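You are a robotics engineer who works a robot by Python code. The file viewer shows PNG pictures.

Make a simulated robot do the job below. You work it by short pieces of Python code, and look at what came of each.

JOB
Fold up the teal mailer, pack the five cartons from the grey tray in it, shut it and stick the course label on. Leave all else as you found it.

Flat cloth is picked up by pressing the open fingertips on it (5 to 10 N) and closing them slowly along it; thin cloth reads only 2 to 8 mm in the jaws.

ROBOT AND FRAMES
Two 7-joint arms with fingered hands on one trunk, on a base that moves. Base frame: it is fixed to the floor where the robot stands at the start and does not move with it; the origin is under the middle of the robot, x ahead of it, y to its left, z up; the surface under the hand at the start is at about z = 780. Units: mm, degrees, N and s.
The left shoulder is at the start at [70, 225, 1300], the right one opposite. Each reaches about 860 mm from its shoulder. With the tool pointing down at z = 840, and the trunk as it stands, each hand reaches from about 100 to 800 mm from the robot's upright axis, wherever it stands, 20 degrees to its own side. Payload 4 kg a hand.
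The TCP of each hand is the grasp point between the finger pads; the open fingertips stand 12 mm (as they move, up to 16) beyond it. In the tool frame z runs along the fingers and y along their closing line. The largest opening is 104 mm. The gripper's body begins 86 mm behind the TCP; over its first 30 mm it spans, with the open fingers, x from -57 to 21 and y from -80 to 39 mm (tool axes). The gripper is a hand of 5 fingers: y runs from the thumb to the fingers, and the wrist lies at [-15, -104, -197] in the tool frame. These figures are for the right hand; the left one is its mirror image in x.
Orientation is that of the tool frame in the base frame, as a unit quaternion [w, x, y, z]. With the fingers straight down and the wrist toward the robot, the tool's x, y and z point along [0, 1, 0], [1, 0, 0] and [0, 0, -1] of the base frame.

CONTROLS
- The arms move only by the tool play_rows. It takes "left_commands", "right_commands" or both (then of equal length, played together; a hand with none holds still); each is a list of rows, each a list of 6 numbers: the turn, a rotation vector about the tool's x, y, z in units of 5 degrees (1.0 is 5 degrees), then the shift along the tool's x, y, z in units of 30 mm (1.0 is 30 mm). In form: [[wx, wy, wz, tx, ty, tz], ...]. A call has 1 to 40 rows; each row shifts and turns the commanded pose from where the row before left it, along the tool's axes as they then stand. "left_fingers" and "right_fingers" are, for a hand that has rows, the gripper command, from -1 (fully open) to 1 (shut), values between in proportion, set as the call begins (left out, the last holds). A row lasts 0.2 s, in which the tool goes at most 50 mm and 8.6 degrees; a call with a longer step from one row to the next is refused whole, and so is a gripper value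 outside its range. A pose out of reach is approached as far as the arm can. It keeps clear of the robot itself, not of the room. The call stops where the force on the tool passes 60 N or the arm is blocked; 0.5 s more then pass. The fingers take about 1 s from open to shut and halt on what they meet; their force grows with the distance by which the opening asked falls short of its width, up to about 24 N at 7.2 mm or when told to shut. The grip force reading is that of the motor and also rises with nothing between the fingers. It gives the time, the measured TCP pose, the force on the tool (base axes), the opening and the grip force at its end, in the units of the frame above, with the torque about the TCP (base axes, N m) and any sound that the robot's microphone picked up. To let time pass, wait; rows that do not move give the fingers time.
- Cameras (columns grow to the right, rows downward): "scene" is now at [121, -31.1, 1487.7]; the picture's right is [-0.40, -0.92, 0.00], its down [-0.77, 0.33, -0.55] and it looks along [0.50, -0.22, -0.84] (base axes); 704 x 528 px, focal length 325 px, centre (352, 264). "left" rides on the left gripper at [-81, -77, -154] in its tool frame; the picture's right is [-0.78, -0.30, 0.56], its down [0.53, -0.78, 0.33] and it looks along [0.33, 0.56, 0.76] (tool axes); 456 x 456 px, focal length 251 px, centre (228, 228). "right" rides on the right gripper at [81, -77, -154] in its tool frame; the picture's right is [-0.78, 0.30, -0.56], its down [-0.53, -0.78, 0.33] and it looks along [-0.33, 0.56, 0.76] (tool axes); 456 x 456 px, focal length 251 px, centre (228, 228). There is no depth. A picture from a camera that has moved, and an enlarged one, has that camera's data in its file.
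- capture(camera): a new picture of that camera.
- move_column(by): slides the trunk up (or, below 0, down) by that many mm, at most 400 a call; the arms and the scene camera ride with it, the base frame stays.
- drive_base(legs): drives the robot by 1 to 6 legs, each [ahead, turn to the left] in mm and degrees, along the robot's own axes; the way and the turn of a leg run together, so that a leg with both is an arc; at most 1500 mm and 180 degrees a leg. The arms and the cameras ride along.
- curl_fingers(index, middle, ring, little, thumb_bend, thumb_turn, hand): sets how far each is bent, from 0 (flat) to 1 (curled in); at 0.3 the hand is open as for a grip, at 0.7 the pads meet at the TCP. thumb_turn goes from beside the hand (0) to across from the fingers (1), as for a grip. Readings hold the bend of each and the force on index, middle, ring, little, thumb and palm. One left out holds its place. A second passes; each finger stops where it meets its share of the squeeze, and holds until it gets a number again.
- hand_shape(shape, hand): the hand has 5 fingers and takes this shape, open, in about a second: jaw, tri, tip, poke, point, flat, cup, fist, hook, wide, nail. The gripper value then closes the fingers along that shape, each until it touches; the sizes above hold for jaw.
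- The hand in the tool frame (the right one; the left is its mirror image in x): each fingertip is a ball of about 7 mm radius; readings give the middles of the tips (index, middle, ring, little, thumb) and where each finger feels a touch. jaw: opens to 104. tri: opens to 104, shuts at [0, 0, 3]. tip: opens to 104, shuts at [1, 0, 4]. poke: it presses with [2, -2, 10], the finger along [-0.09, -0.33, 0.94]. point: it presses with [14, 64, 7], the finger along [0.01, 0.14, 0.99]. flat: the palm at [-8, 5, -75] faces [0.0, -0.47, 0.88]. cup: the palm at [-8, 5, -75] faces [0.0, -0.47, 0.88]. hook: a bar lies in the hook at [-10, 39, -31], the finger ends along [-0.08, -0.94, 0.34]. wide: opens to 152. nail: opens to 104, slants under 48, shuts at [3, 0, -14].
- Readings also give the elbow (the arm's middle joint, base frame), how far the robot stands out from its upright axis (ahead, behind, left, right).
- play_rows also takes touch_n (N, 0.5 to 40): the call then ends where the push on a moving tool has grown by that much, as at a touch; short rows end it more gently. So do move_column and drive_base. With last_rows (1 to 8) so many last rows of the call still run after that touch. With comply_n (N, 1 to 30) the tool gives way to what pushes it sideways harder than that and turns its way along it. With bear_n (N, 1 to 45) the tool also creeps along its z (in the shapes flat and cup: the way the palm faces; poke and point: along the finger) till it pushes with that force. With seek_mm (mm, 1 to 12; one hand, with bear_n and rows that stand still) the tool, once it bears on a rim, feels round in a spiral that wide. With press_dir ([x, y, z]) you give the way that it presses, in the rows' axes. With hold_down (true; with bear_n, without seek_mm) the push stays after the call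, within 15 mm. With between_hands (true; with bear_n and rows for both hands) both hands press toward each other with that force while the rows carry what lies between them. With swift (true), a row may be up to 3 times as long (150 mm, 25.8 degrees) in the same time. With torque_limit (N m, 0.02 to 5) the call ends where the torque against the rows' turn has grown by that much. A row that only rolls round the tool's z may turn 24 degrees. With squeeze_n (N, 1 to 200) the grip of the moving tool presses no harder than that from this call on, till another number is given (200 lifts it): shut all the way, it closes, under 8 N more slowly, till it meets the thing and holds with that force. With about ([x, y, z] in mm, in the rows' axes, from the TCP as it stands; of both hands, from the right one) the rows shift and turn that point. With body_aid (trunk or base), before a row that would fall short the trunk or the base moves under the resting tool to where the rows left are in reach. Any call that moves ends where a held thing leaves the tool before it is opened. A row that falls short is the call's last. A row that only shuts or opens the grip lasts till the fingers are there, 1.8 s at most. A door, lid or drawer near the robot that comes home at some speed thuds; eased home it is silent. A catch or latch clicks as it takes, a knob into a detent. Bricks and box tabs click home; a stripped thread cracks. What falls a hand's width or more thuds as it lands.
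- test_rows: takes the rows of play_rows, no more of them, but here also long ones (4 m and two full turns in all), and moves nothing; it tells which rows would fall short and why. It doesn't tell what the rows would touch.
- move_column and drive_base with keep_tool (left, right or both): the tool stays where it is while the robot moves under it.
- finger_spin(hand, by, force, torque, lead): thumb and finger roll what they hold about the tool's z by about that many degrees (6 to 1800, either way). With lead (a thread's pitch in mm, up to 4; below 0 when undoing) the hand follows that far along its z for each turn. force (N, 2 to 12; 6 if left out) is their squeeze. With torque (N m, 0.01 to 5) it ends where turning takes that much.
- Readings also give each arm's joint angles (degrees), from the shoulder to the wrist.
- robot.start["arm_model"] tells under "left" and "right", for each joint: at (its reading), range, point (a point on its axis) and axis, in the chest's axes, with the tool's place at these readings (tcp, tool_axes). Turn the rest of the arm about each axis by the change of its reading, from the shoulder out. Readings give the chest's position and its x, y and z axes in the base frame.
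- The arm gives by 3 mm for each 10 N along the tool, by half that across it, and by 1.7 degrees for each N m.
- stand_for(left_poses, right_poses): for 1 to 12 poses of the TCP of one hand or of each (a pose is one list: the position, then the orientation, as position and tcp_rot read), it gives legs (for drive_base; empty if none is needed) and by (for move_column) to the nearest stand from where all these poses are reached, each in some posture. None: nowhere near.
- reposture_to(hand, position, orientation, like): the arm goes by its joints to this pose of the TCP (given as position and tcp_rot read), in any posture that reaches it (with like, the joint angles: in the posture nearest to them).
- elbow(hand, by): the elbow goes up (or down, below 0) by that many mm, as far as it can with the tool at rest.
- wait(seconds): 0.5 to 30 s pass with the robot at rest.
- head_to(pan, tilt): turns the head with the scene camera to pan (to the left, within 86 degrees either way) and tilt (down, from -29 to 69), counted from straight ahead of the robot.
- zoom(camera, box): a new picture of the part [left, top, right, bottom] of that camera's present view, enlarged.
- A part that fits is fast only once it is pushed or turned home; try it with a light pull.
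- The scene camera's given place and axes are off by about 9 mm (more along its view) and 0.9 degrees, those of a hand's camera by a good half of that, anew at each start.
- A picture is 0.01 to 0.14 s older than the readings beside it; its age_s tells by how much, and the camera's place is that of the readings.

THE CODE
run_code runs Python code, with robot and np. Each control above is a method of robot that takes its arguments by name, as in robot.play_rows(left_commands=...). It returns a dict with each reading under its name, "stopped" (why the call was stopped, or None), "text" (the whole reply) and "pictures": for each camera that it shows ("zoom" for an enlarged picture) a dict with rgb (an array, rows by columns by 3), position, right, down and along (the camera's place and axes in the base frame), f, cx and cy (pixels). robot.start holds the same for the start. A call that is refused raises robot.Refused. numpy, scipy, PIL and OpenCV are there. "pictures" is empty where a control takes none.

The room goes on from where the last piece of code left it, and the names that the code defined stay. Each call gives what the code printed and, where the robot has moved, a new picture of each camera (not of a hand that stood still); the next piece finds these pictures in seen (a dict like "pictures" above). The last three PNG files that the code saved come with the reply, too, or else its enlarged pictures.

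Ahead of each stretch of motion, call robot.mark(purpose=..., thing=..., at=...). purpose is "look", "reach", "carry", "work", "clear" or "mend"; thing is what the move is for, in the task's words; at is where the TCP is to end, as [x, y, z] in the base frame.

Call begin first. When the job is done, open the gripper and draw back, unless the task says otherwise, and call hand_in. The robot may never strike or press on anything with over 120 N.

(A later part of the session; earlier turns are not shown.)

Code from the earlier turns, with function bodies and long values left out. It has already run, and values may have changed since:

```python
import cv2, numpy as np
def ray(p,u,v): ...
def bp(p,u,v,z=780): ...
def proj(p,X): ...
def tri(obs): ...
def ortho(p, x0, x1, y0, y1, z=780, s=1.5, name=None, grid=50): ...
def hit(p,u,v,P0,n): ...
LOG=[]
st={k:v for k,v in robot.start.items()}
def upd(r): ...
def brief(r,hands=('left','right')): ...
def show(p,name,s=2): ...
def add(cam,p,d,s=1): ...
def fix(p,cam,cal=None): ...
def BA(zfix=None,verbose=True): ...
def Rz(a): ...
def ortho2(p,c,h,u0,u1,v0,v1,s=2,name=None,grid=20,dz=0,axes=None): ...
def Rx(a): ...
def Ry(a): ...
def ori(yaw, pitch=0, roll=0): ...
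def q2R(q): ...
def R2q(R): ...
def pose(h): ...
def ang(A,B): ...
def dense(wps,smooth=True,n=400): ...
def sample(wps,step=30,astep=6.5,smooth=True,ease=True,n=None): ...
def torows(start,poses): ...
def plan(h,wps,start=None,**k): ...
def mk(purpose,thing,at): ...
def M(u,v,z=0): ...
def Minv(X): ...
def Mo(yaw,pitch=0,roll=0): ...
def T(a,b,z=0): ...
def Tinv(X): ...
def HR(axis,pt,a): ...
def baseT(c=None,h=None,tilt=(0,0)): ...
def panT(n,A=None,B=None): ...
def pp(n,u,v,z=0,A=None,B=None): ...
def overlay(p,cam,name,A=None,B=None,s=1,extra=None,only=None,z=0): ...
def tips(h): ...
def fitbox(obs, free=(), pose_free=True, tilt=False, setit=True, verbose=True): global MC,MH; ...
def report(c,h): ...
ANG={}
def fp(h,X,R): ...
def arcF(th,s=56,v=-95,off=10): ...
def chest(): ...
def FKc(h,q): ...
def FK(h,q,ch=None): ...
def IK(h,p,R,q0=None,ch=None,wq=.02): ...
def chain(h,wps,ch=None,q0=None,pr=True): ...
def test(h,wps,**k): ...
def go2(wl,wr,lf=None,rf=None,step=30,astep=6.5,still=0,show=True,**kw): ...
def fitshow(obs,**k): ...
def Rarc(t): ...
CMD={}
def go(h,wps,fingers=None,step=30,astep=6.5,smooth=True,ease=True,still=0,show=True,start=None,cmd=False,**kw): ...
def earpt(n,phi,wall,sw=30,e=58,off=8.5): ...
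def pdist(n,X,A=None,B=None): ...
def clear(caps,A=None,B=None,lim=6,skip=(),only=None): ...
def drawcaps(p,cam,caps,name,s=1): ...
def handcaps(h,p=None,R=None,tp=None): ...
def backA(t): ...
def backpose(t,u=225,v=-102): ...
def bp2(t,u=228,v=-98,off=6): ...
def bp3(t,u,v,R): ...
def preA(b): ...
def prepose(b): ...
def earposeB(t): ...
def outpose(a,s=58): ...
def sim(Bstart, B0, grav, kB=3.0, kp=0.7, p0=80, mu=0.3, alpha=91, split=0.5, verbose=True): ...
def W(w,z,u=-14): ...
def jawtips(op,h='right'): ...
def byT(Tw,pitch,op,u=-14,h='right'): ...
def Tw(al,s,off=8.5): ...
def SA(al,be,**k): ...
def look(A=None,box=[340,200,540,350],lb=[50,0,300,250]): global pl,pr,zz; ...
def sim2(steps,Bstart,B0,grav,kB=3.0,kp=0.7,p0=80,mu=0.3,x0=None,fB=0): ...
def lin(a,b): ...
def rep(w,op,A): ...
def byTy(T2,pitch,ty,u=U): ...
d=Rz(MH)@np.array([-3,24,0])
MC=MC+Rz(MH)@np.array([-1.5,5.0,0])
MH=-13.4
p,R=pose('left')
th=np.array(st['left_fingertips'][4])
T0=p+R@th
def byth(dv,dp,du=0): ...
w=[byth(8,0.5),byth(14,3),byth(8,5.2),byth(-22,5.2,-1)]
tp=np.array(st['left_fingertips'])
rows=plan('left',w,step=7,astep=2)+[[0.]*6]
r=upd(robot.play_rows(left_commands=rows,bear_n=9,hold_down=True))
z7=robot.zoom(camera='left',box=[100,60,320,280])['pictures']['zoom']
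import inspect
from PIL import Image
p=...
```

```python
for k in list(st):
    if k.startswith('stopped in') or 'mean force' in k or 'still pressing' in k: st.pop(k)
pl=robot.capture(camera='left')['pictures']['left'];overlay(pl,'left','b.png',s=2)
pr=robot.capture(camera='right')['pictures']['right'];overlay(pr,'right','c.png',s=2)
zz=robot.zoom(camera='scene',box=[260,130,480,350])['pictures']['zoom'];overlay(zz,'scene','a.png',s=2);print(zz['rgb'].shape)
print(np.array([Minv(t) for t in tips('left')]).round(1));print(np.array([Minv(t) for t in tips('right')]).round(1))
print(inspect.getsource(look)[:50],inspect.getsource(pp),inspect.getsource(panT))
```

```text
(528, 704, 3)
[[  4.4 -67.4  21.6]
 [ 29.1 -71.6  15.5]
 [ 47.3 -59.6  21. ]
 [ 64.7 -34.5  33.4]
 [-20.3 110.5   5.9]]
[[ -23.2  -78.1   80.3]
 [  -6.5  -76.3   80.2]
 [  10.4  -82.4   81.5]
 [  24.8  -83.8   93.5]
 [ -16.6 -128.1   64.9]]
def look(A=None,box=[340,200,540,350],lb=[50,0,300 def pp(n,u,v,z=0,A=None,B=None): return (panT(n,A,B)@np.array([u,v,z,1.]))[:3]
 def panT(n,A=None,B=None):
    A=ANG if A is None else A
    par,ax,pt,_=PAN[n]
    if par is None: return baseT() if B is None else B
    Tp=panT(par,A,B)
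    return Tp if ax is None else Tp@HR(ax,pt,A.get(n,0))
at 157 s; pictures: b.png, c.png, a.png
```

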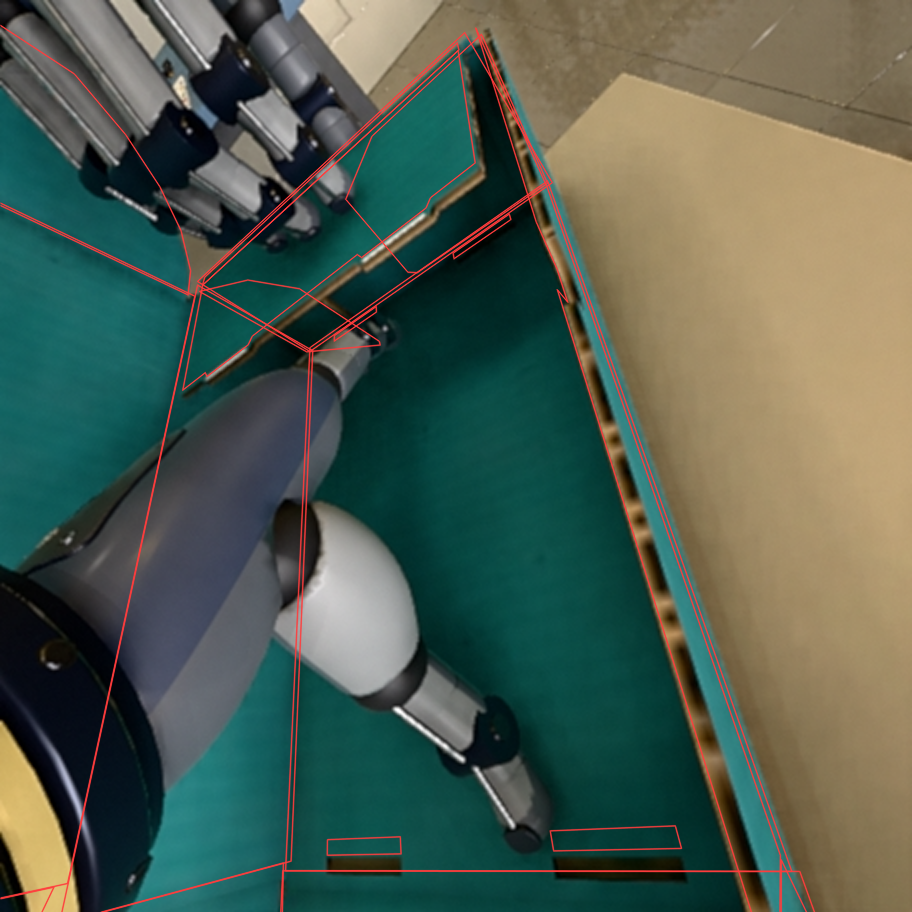

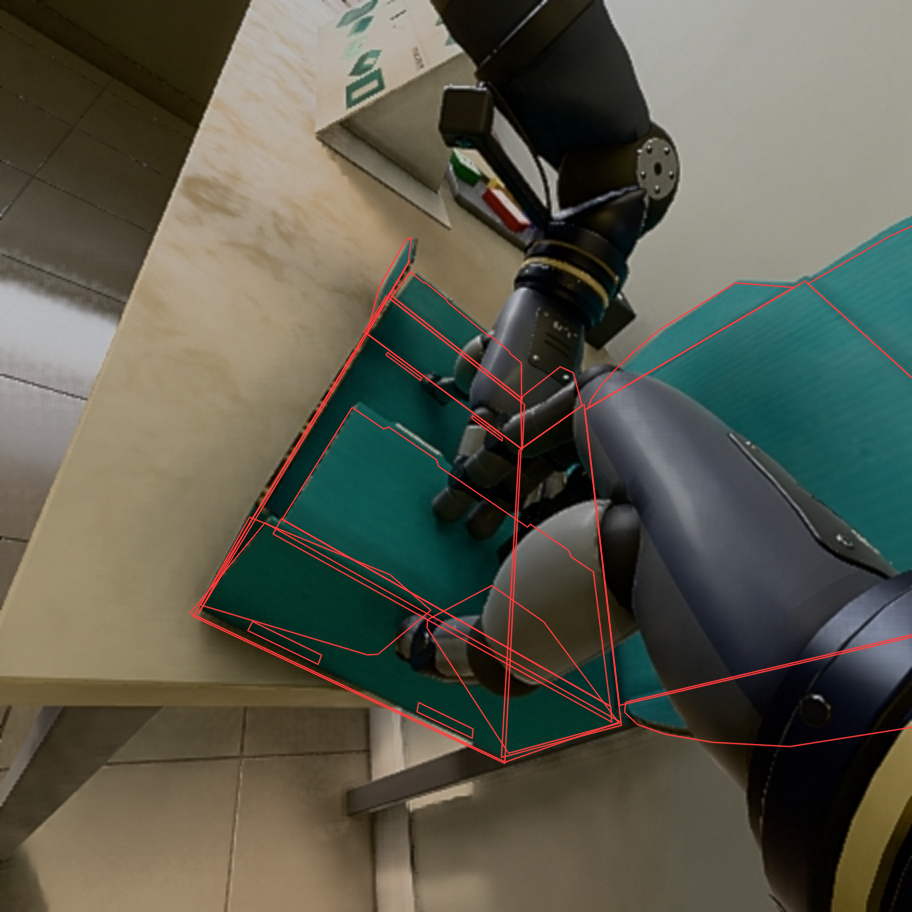

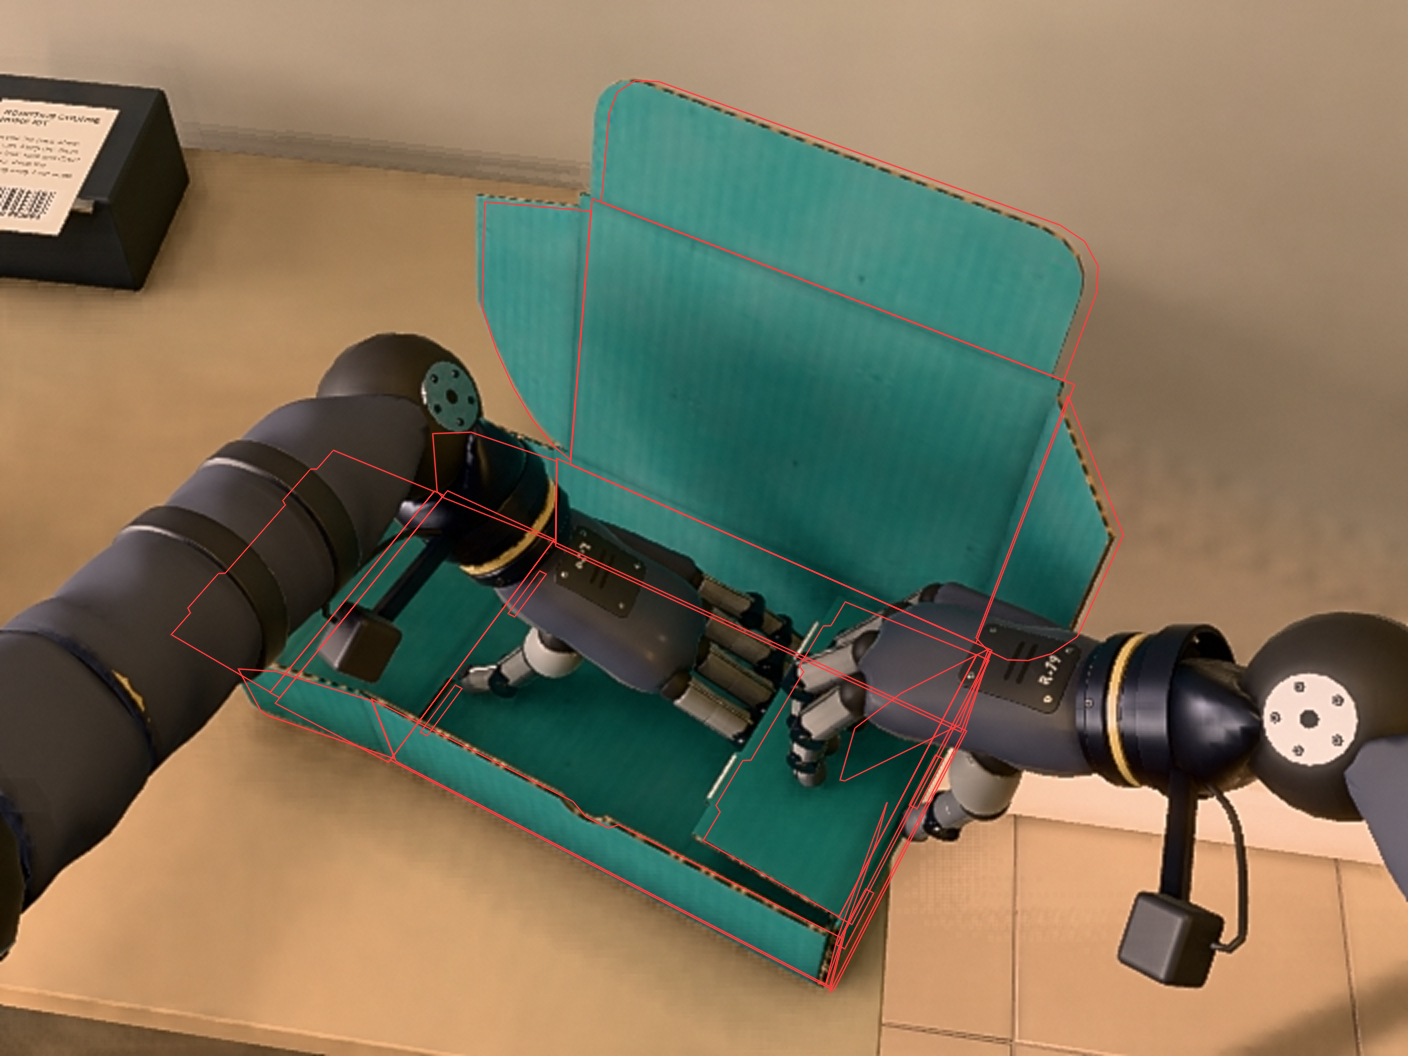

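```python
obs=[(pl,'left',{'LFslot_far':(554,868),'LFslot_near':(685,870),'LBslot_far':(328,866),'LBslot_near':(401,866),'Rinner_near':(485,170),'notchR':(570,306),'FwallR':(487,32),'lid0R':(188,298)},2),
 (pr,'right',{('oR',-83,-125.5,-2.7):(202,607),('oR',83,-125.5,-2.7):(510,758),('iR',-75.5,-272.3,-2.7):(358,404)},2),
 (zz,'scene',{'lidL':(590,196),'lidR':(1062,380),'Lflap1':(477,197),'Rflap1':(1114,537),('iR',-75.5,-272.3,-2.7):(693,836)},2)]
fitshow(obs,free=['F','B','lid','oR','sR','dL','dR'])
print(np.array([Minv(t) for t in tips('left')]).round(1));print(np.array([Minv(t) for t in tips('right')]).round(1))
overlay(pl,'left','b.png',s=2)
pl2=robot.zoom(camera='left',box=[80,60,280,260])['pictures']['zoom'];overlay(pl2,'left','c.png',s=2);Image.fromarray(pl2['rgb']).resize((912,912),Image.LANCZOS).point(lambda v:min(255,int(255*(v/255)**.6))).save('a.png')
```

```text
c [ 542.1 -440.9] h -13.73 z/tilt [782.8  -0.   -0. ] {'F': np.float64(82.2), 'B': np.float64(85.9), 'lid': np.float64(-5.0), 'oR': np.float64(89.0), 'sR': np.float64(89.2), 'dL': np.float64(-6.9), 'dR': np.float64(42.3)}
{'Rinner_near': (-2.4, 1.1), 'notchR': (-8.3, -36.6), 'FwallR': (0.1, -1.8), 'lid0R': (3.0, 2.3), "('oR', -83, -125.5, -2.7)": (-4.4, -1.1), "('oR', 83, -125.5, -2.7)": (-2.7, -0.9), "('iR', -75.5, -272.3, -2.7)": (-1.3, -1.5), 'lidL': (-3.0, -0.5), 'Rflap1': (-0.2, -2.3)}
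moved [1.3 5.5 0. ] -0.33
[[  4.8 -73.   21.6]
 [ 29.5 -77.1  15.5]
 [ 47.7 -64.9  21. ]
 [ 65.  -39.7  33.4]
 [-20.8 104.8   5.9]]
[[ -22.6  -83.9   80.3]
 [  -6.   -81.9   80.2]
 [  11.   -87.9   81.5]
 [  25.4  -89.3   93.5]
 [ -15.8 -133.8   64.9]]
at 157 s; pictures: b.png, c.png, a.png
```

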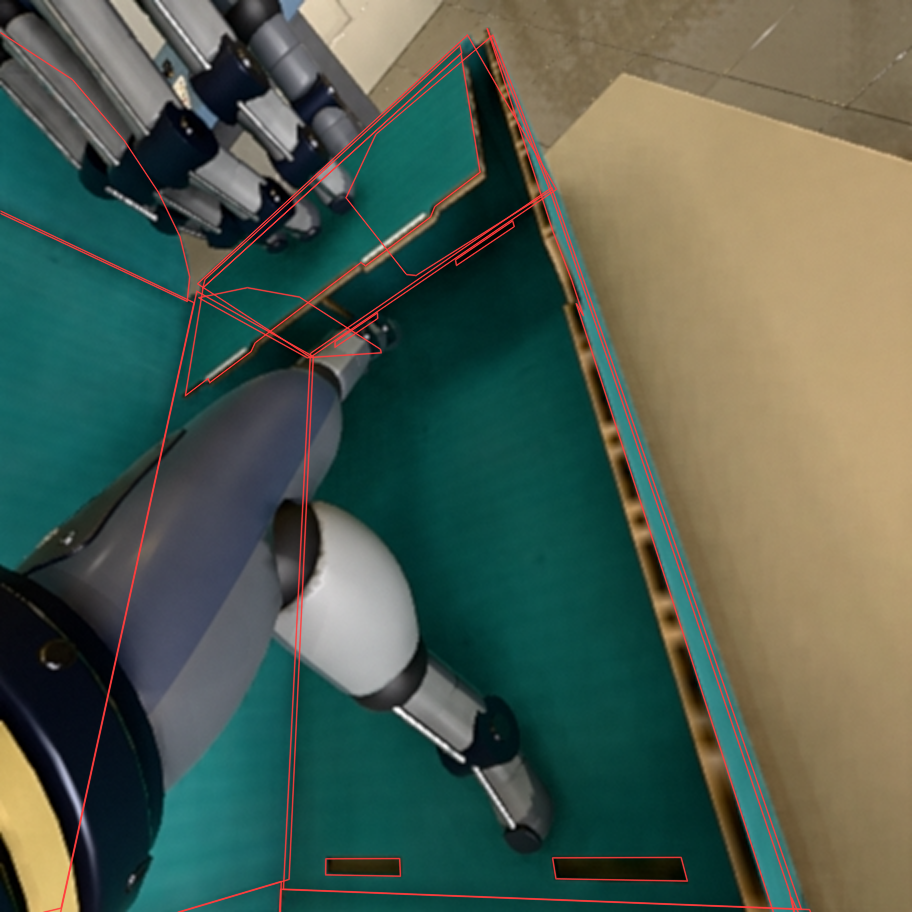

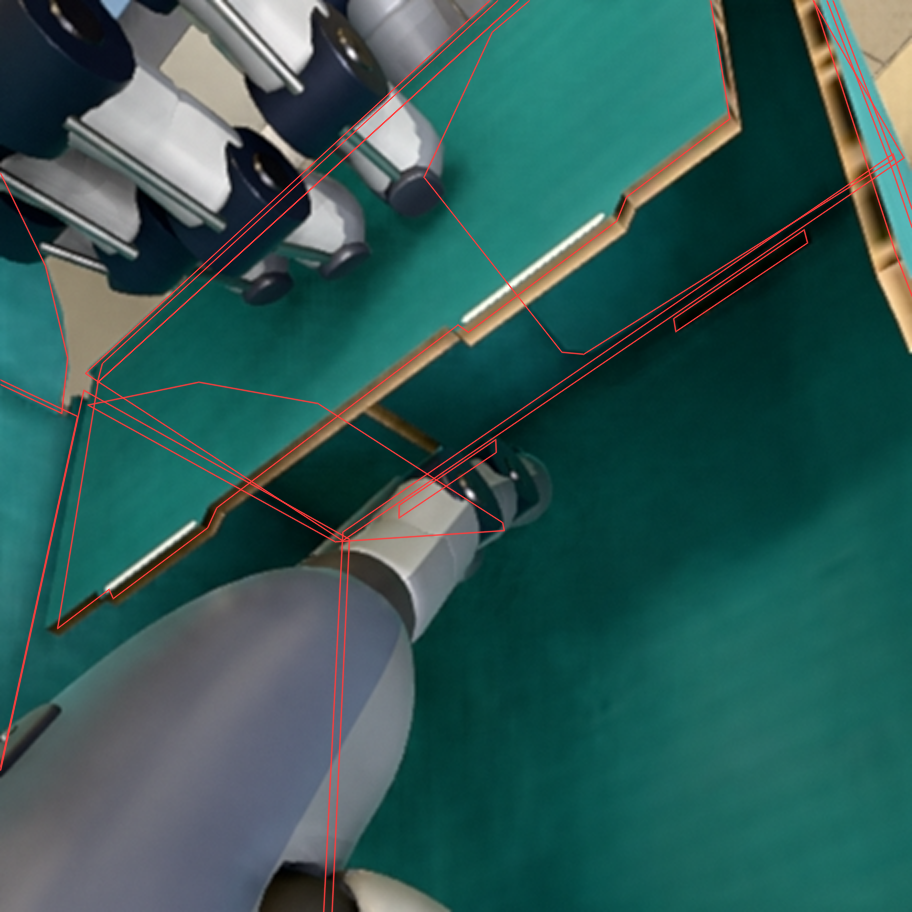

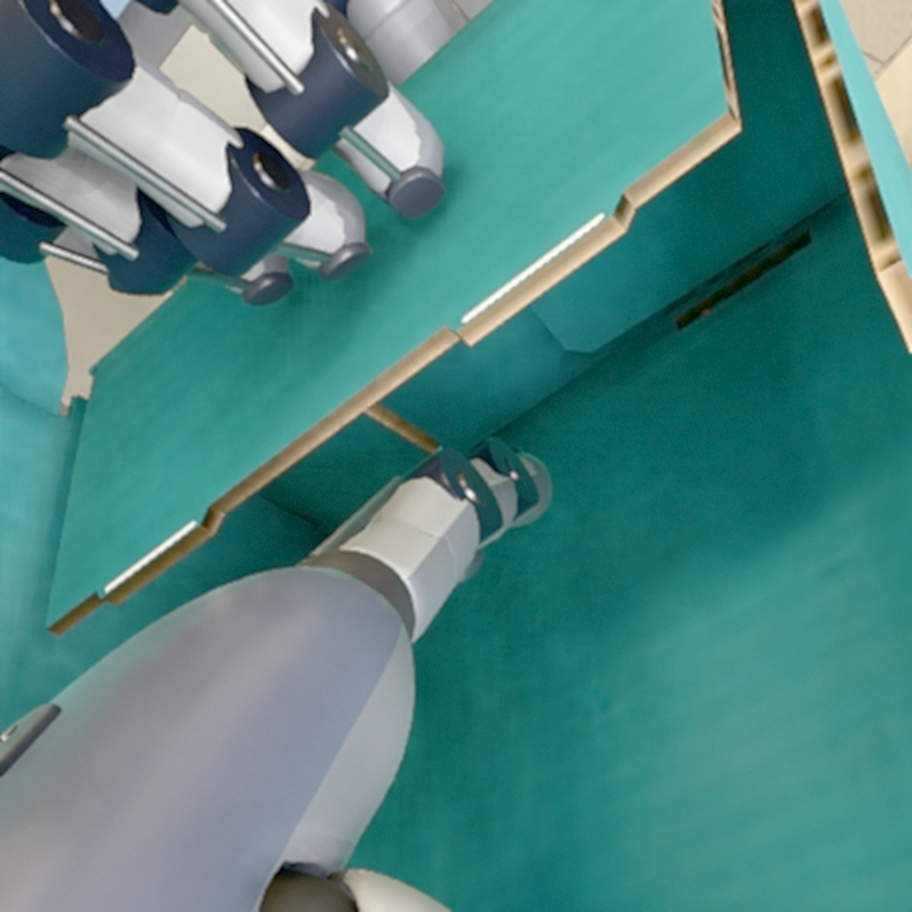

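```python
p,R=pose('left');th=np.array(st['left_fingertips'][4],float);T0=p+R@th
ANG['eBR']=118
w1=byth(-2,2.5,0);w2=byth(-30,2.5,-4)
for w in (w1,w2):
    print(np.array([Minv(w[0]+w[1]@np.array(t)) for t in st['left_fingertips']]).round(1).tolist(),clear(handcaps('left',*w),lim=10))
for phi in (118,110,103,98): print(phi,Minv(pp('eBR',81.5+20,-180,0,dict(ANG,eBR=phi))).round(1),Minv(pp('eBR',81.5+20,-199,0,dict(ANG,eBR=phi))).round(1))
print(Minv(p))
```

```text
[[4.6, -74.2, 29.4], [29.4, -78.5, 23.7], [47.4, -66.1, 28.9], [64.7, -40.4, 40.3], [-20.8, 102.8, 5.9]] {'thumb-base': -3, 'f0d-eBR': 8, 'f1d-eBR': 5}
[[0.6, -102.2, 29.4], [25.4, -106.5, 23.7], [43.4, -94.1, 28.9], [60.7, -68.4, 40.3], [-24.8, 74.8, 5.9]] {'thumb-base': -3, 'f0d-eFR': 6, 'f0m-eBR': 9, 'f0d-eBR': 9, 'f1m-eBR': -8, 'f1d-eBR': -8, 'f2d-eBR': -2, 'f0p-iR': 3, 'f1p-iR': 4, 'f2p-iR': 4, 'f3p-iR': 8, 'f3m-iR': 7}
118 [ 32.9 -94.4  22.3] [ 16.2 -85.4  23.5]
110 [  29.5 -101.6   22.5] [ 11.7 -95.1  23.8]
103 [  27.4 -108.3   22.7] [   8.9 -104.    24. ]
98 [  26.3 -113.2   22.7] [   7.6 -110.6   24.1]
[-3.2 22.1 -7.1]
at 157 s; pictures: none, as the robot has not moved
```

```python
w1=byth(-4,2.5,-.5);w2=byth(-29,2.5,-3)
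mk('work','back right ear of the teal mailer',w2[0])
r=go('left',[w1,w2],step=7,astep=2.5,still=1,bear_n=6)
print(np.array([Minv(t) for t in tips('left')]).round(1).tolist());print(st['right_wrist_force'],st['right_finger forces'])
def lk(lb=[80,60,280,260],A=None):
    global pl,pr,pl2
    pl=robot.capture(camera='left')['pictures']['left'];overlay(pl,'left','b.png',s=2,A=A)
    pl2=robot.zoom(camera='left',box=lb)['pictures']['zoom'];gam(pl2,'a.png')
def gam(p,n,s=2,g=.6):
    im=Image.fromarray(p['rgb']);im.resize((im.width*s,im.height*s),Image.LANCZOS).point(lambda v:min(255,int(255*(v/255)**g))).save(n)
ANG['eBR']=100;lk()
```

```text
t 158.5 stopped: None
left p [ 534.9 -442.3  777.6] q [0.04, 0.999, -0.015, 0.003] F [2.6, 6.0, 3.5] T [0.47, 0.06, -0.06] w 167.1 ff [4.4, 0.3, 0.0, 0.1, 7.2, 0.0] J [38.2, 6.0, -37.1, 46.9, 69.4, -72.7, -89.4]
{'left_touch': [[-12.4, 54.4, -71.3], None, None, None, [1.4, -85.0, -10.4]], 'right_touch': [[10.1, 13.9, 11.1], None, None, None, [-0.2, -31.6, 5.2]], "left joints allow a turn about the tool's z of": [20.0, -100.0]}
 rows 7 err [ 0.5  4.3 -1.8] 0.1
[[1.4, -97.7, 27.0], [25.1, -101.6, 20.3], [45.1, -90.0, 27.2], [61.2, -63.1, 38.3], [-23.1, 80.7, 5.1]]
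[-2.8, -5.0, 4.9] [6.1, 0.0, 0.1, 0.1, 3.2, 0.0]
at 159 s; pictures: scene, left, b.png, a.png
```

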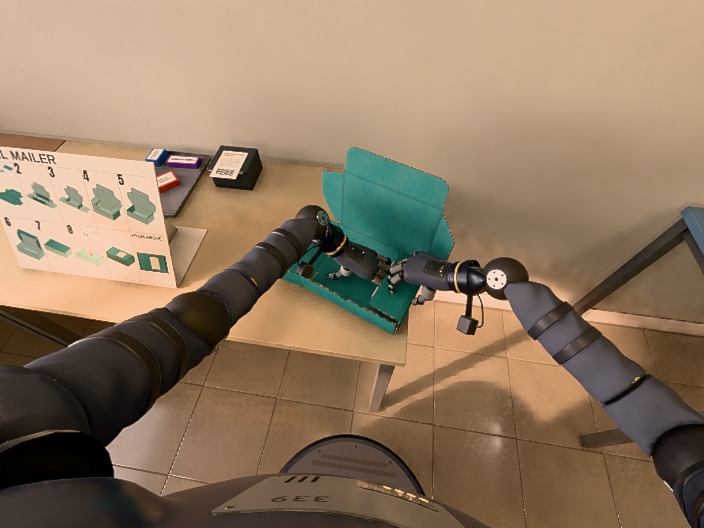

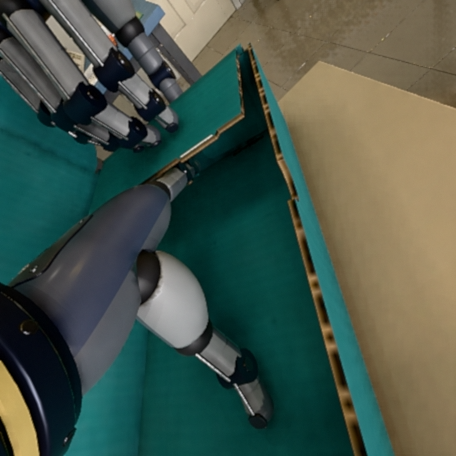

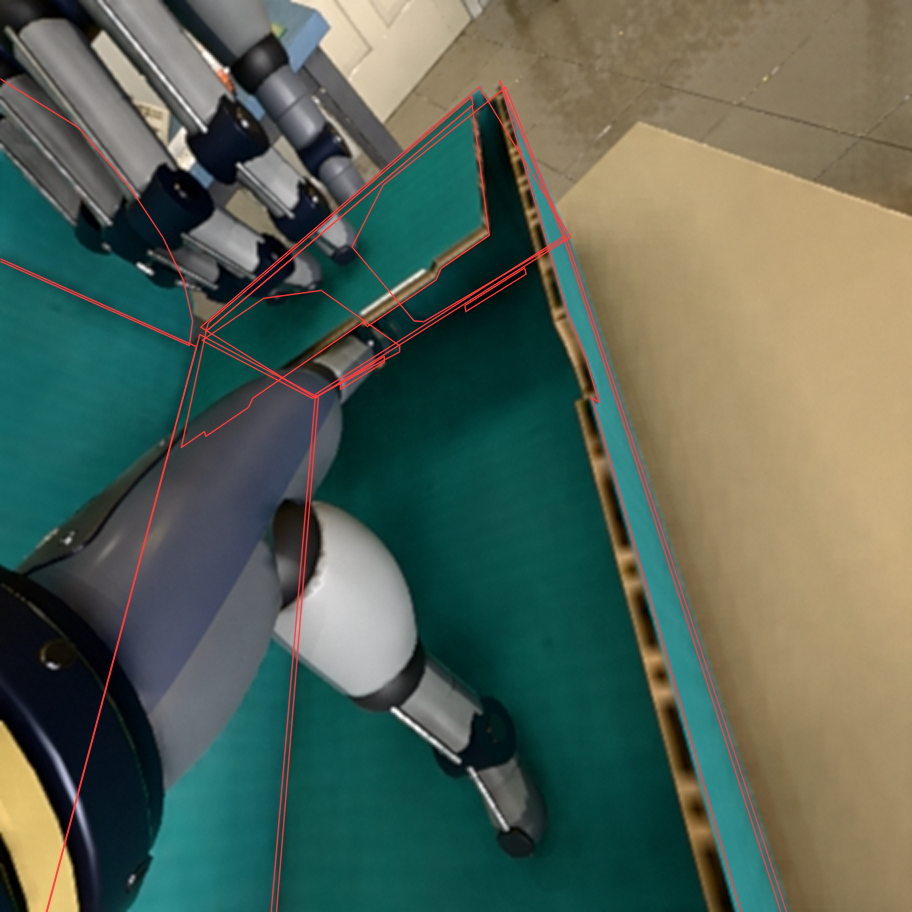

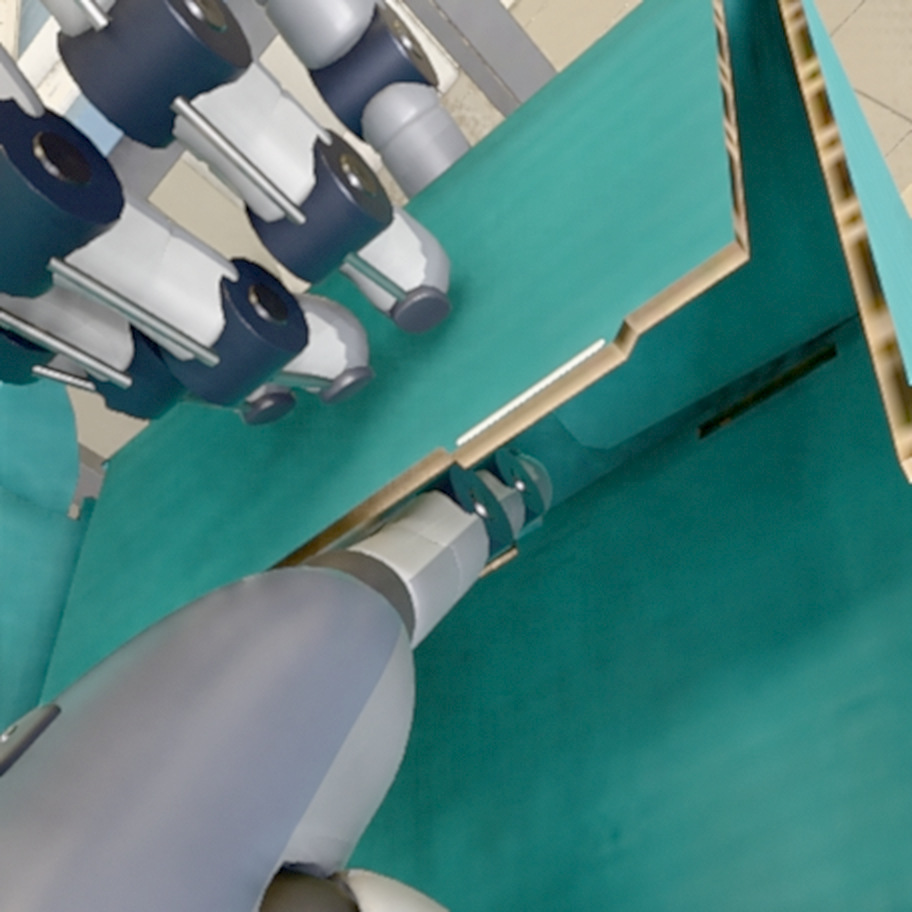

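```python
pz=robot.zoom(camera='left',box=[150,140,230,220])['pictures']['zoom'];gam(pz,'a.png',g=.5)
q=fix(pz,'left')
for phi in (118,110,105,100,95):
  for Bw in (86,82):
    A=dict(ANG,eBR=phi,B=Bw)
    print(phi,Bw,[ (proj(q,pp('eBR',u,v,0,A))*2).round(0).tolist() for u,v in ((84.7,-160),(84.7,-196),(88,-199.5),(134.3,-199.5))],Minv(pp('eBR',84.7,-196,0,A)).round(1))
overlay(pz,'left','b.png',s=2)
zz=robot.zoom(camera='scene',box=[330,220,450,310])['pictures']['zoom'];gam(zz,'c.png')
```

```text
118 86 [[271.0, 662.0], [509.0, 645.0], [506.0, 626.0], [34.0, 335.0]] [ 17.6 -86.8   6.4]
118 82 [[249.0, 653.0], [467.0, 624.0], [459.0, 603.0], [-53.0, 329.0]] [ 18.3 -86.8  10.8]
110 86 [[288.0, 612.0], [543.0, 538.0], [542.0, 511.0], [82.0, 206.0]] [ 13.3 -96.1   6.7]
110 82 [[266.0, 602.0], [499.0, 513.0], [493.0, 486.0], [-7.0, 198.0]] [ 14.  -96.1  11.4]
105 86 [[297.0, 581.0], [558.0, 473.0], [559.0, 442.0], [106.0, 131.0]] [  11.2 -102.2    6.8]
105 82 [[274.0, 571.0], [513.0, 447.0], [509.0, 415.0], [16.0, 121.0]] [  12.  -102.2   11.7]
100 86 [[303.0, 552.0], [569.0, 411.0], [570.0, 377.0], [124.0, 60.0]] [   9.7 -108.5    6.9]
100 82 [[280.0, 540.0], [524.0, 384.0], [520.0, 349.0], [34.0, 49.0]] [  10.5 -108.5   11.9]
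95 86 [[308.0, 523.0], [575.0, 353.0], [576.0, 315.0], [137.0, -6.0]] [   8.8 -114.8    7. ]
95 82 [[285.0, 512.0], [530.0, 325.0], [526.0, 286.0], [48.0, -18.0]] [   9.5 -114.8   12. ]
at 159 s; pictures: a.png, b.png, c.png
```

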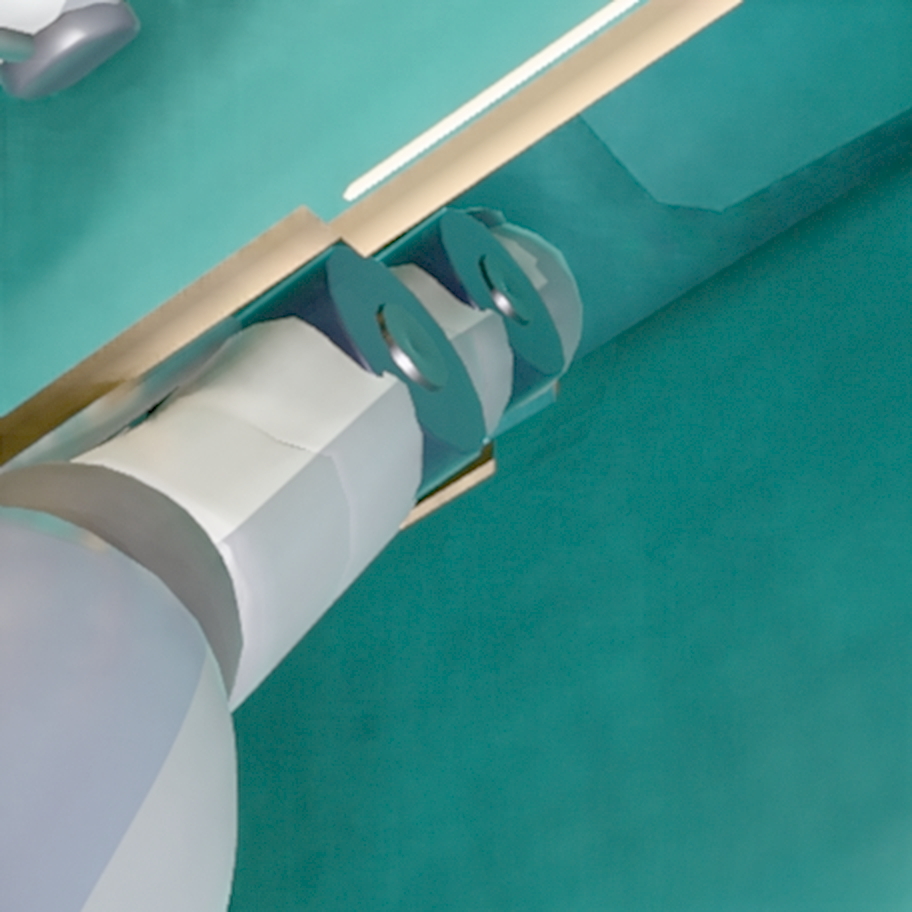

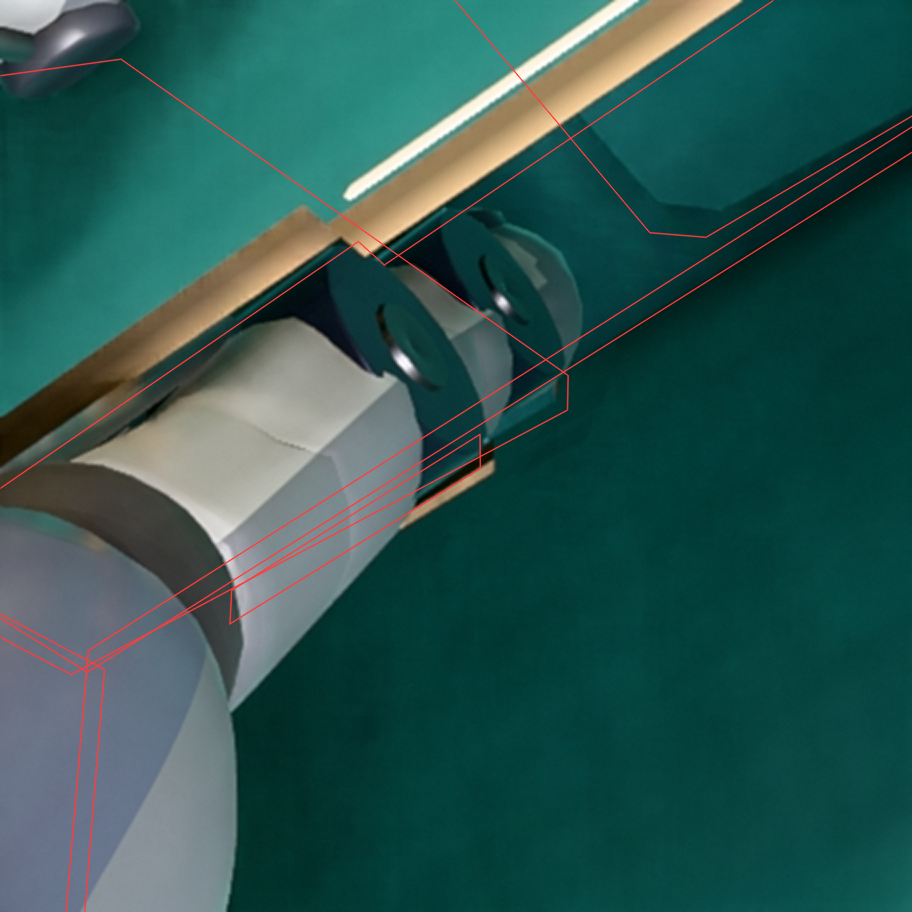

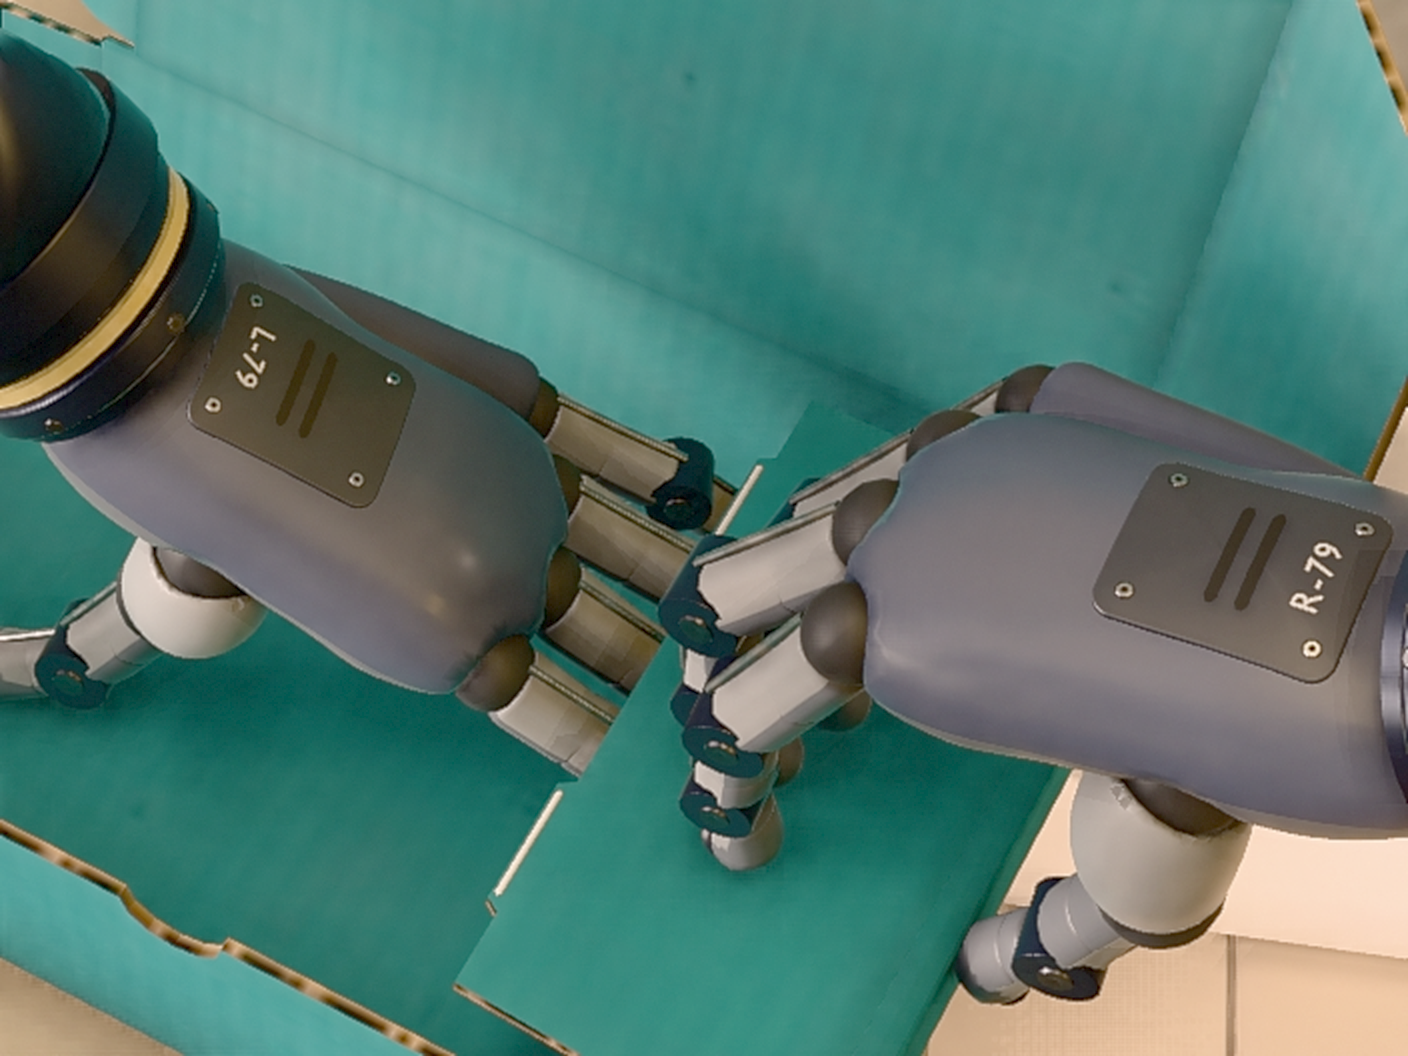

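```python
def go2c(wl,wr,sl_=None,sr_=None,lf=None,rf=None,step=30,astep=6.5,still=0,show=True,ease=True,**kw):
    sl_=sl_ or CMD['left'];sr_=sr_ or CMD['right']
    n=max(len(sample([sl_]+wl,step=step,astep=astep,ease=ease)),len(sample([sr_]+wr,step=step,astep=astep,ease=ease)))
    a=dict(left_commands=torows(sl_,sample([sl_]+wl,step=step,astep=astep,n=n,ease=ease))+[[0.]*6]*still,right_commands=torows(sr_,sample([sr_]+wr,step=step,astep=astep,n=n,ease=ease))+[[0.]*6]*still)
    if lf is not None:a['left_fingers']=lf
    if rf is not None:a['right_fingers']=rf
    r=upd(robot.play_rows(**a,**kw));LOG.append(r)
    for h,w in(('left',wl),('right',wr)): CMD[h]=w[-1] if not r['stopped'] else pose(h)
    if show:
        brief(r)
        for h,w in(('left',wl),('right',wr)): print(' ',h,'err',np.array(r[h+'_position'])-w[-1][0],round(ang(q2R(r[h+'_tcp_rot']),w[-1][1]),1))
    return r
def about(P,pt,dp,d=(0,0,0),dyaw=0):
    p,R=P;X=p+R@np.array(pt,float);Q=Rz(dyaw)@R@Rx(-dp);return (X+Rz(MH)@np.array(d,float)-Q@np.array(pt,float),Q)
def mt(h): print(h,np.array([Minv(t) for t in tips(h)]).round(1).tolist())
print(CMD['right'][0],pose('right')[0],ang(CMD['right'][1],pose('right')[1]),st['right_fingertips'])
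SL=(CMD['left'][0]+np.array([0,0,-2.8]),CMD['left'][1])
th=np.array(st['left_fingertips'][4],float)
wl=[about(SL,th,-3.4,(4,58,3))]
thr=np.array(st['right_fingertips'][4],float)
wr=[about(CMD['right'],thr,-14,(0,1,-3))]
for h,w in(('left',wl[0]),('right',wr[0])): print(np.array([Minv(w[0]+w[1]@np.array(t)) for t in st[h+'_fingertips']]).round(1).tolist())
A=dict(ANG,sR=89,iR=23)
print(clear(handcaps('left',*wl[0]),A,lim=8),clear(handcaps('right',*wr[0]),A,lim=8))
test('right',wr+[about(CMD['right'],thr,-27,(0,1,-25))]);test('left',wl)
```

```text
[ 499.5 -535.4  859.4] [ 501.1 -534.5  862. ] 0.8320234350444691 [[6.6, 13.1, 4.0], [-11.1, 17.8, 3.8], [-27.9, 12.1, 0.6], [-42.2, 14.1, -11.5], [-0.7, -38.0, 3.6]]
[[6.1, -44.9, 18.5], [29.7, -48.5, 11.3], [49.8, -37.3, 18.6], [66.1, -11.0, 31.1], [-18.6, 134.3, 7.0]]
[[-26.0, -85.3, 61.4], [-8.4, -80.1, 61.8], [8.6, -85.5, 64.7], [22.8, -83.8, 76.9], [-17.3, -136.1, 59.1]]
{'f1d-base': 4, 'thumb-base': 2, 'thumb-oL': -2} {'thumb-oR': 0, 'thumb-sR': 0, 'f0d-iR': -4, 'f1d-iR': -2, 'f2d-iR': -1, 'thumb-iR': 6}
every row is in reach
every row is in reach
at 159 s; pictures: scene
```

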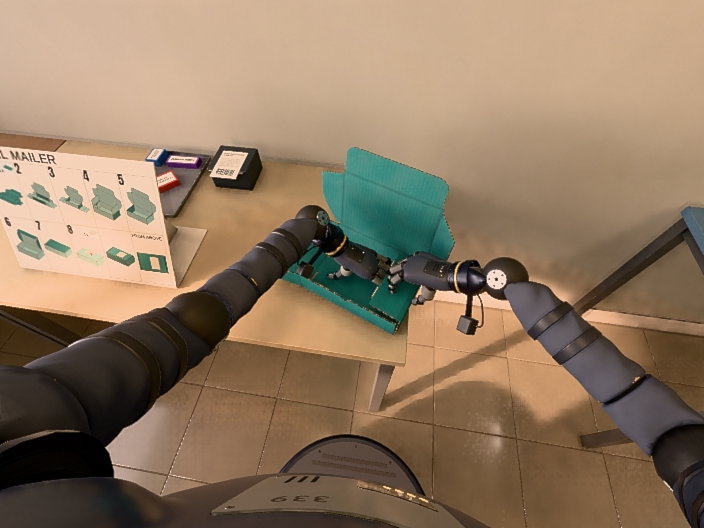

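```python
wl=[about(SL,th,-4.4,(4,58,3))]
mk('work','right inner wall of the teal mailer',wr[0][0])
r=go2c(wl,wr,sl_=SL,step=10,astep=2.5)
mt('left');mt('right')
ANG['iR']=25;lk()
```

```text
t 160.1 stopped: stopped in row 6 (left hand): the held thing left the tool; the commanded pose is now the measured one
left p [ 543.6 -419.3  778.9] q [0.019, 1.0, -0.015, 0.003] F [0.1, 0.8, 1.1] T [0.11, -0.02, -0.04] w 166.0 ff [0.1, 0.0, 0.0, 0.0, 1.4, 0.1] J [40.3, 6.7, -37.2, 43.9, 68.7, -73.4, -91.1]
right p [ 503.6 -530.8  858. ] q [0.004, 0.107, 0.99, 0.095] F [-0.7, -0.3, 1.7] T [0.03, 0.03, -0.01] w 31.3 ff [1.7, 0.1, 0.0, 0.1, 1.2, 0.1] J [28.2, 32.6, -49.8, 93.1, 69.4, -48.0, -37.7]
{'left_touch': [None, None, None, None, [-0.3, -83.8, -9.2]], 'right_touch': [[9.9, 17.0, 12.1], None, None, None, [-0.6, -29.3, 4.1]], "left joints allow a turn about the tool's z of": [20.0, -100.0], "right joints allow a turn about the tool's z of": [110.0, -160.0], 'stopped in row 6 (left hand)': 'the held thing left the tool; the commanded pose is now the measured one'}
  left err [ -8.5 -29.1   5.8] 1.9
  right err [ 3.3  1.2 10.5] 7.9
left [[6.1, -74.0, 23.3], [28.9, -79.3, 17.9], [47.8, -65.2, 24.0], [64.6, -40.4, 36.5], [-20.9, 104.0, 8.9]]
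right [[-21.6, -80.3, 74.4], [-5.4, -78.0, 74.7], [11.5, -83.7, 76.5], [26.0, -83.7, 88.6], [-14.8, -131.8, 65.3]]
at 160 s; pictures: scene, right, left, b.png, a.png
```

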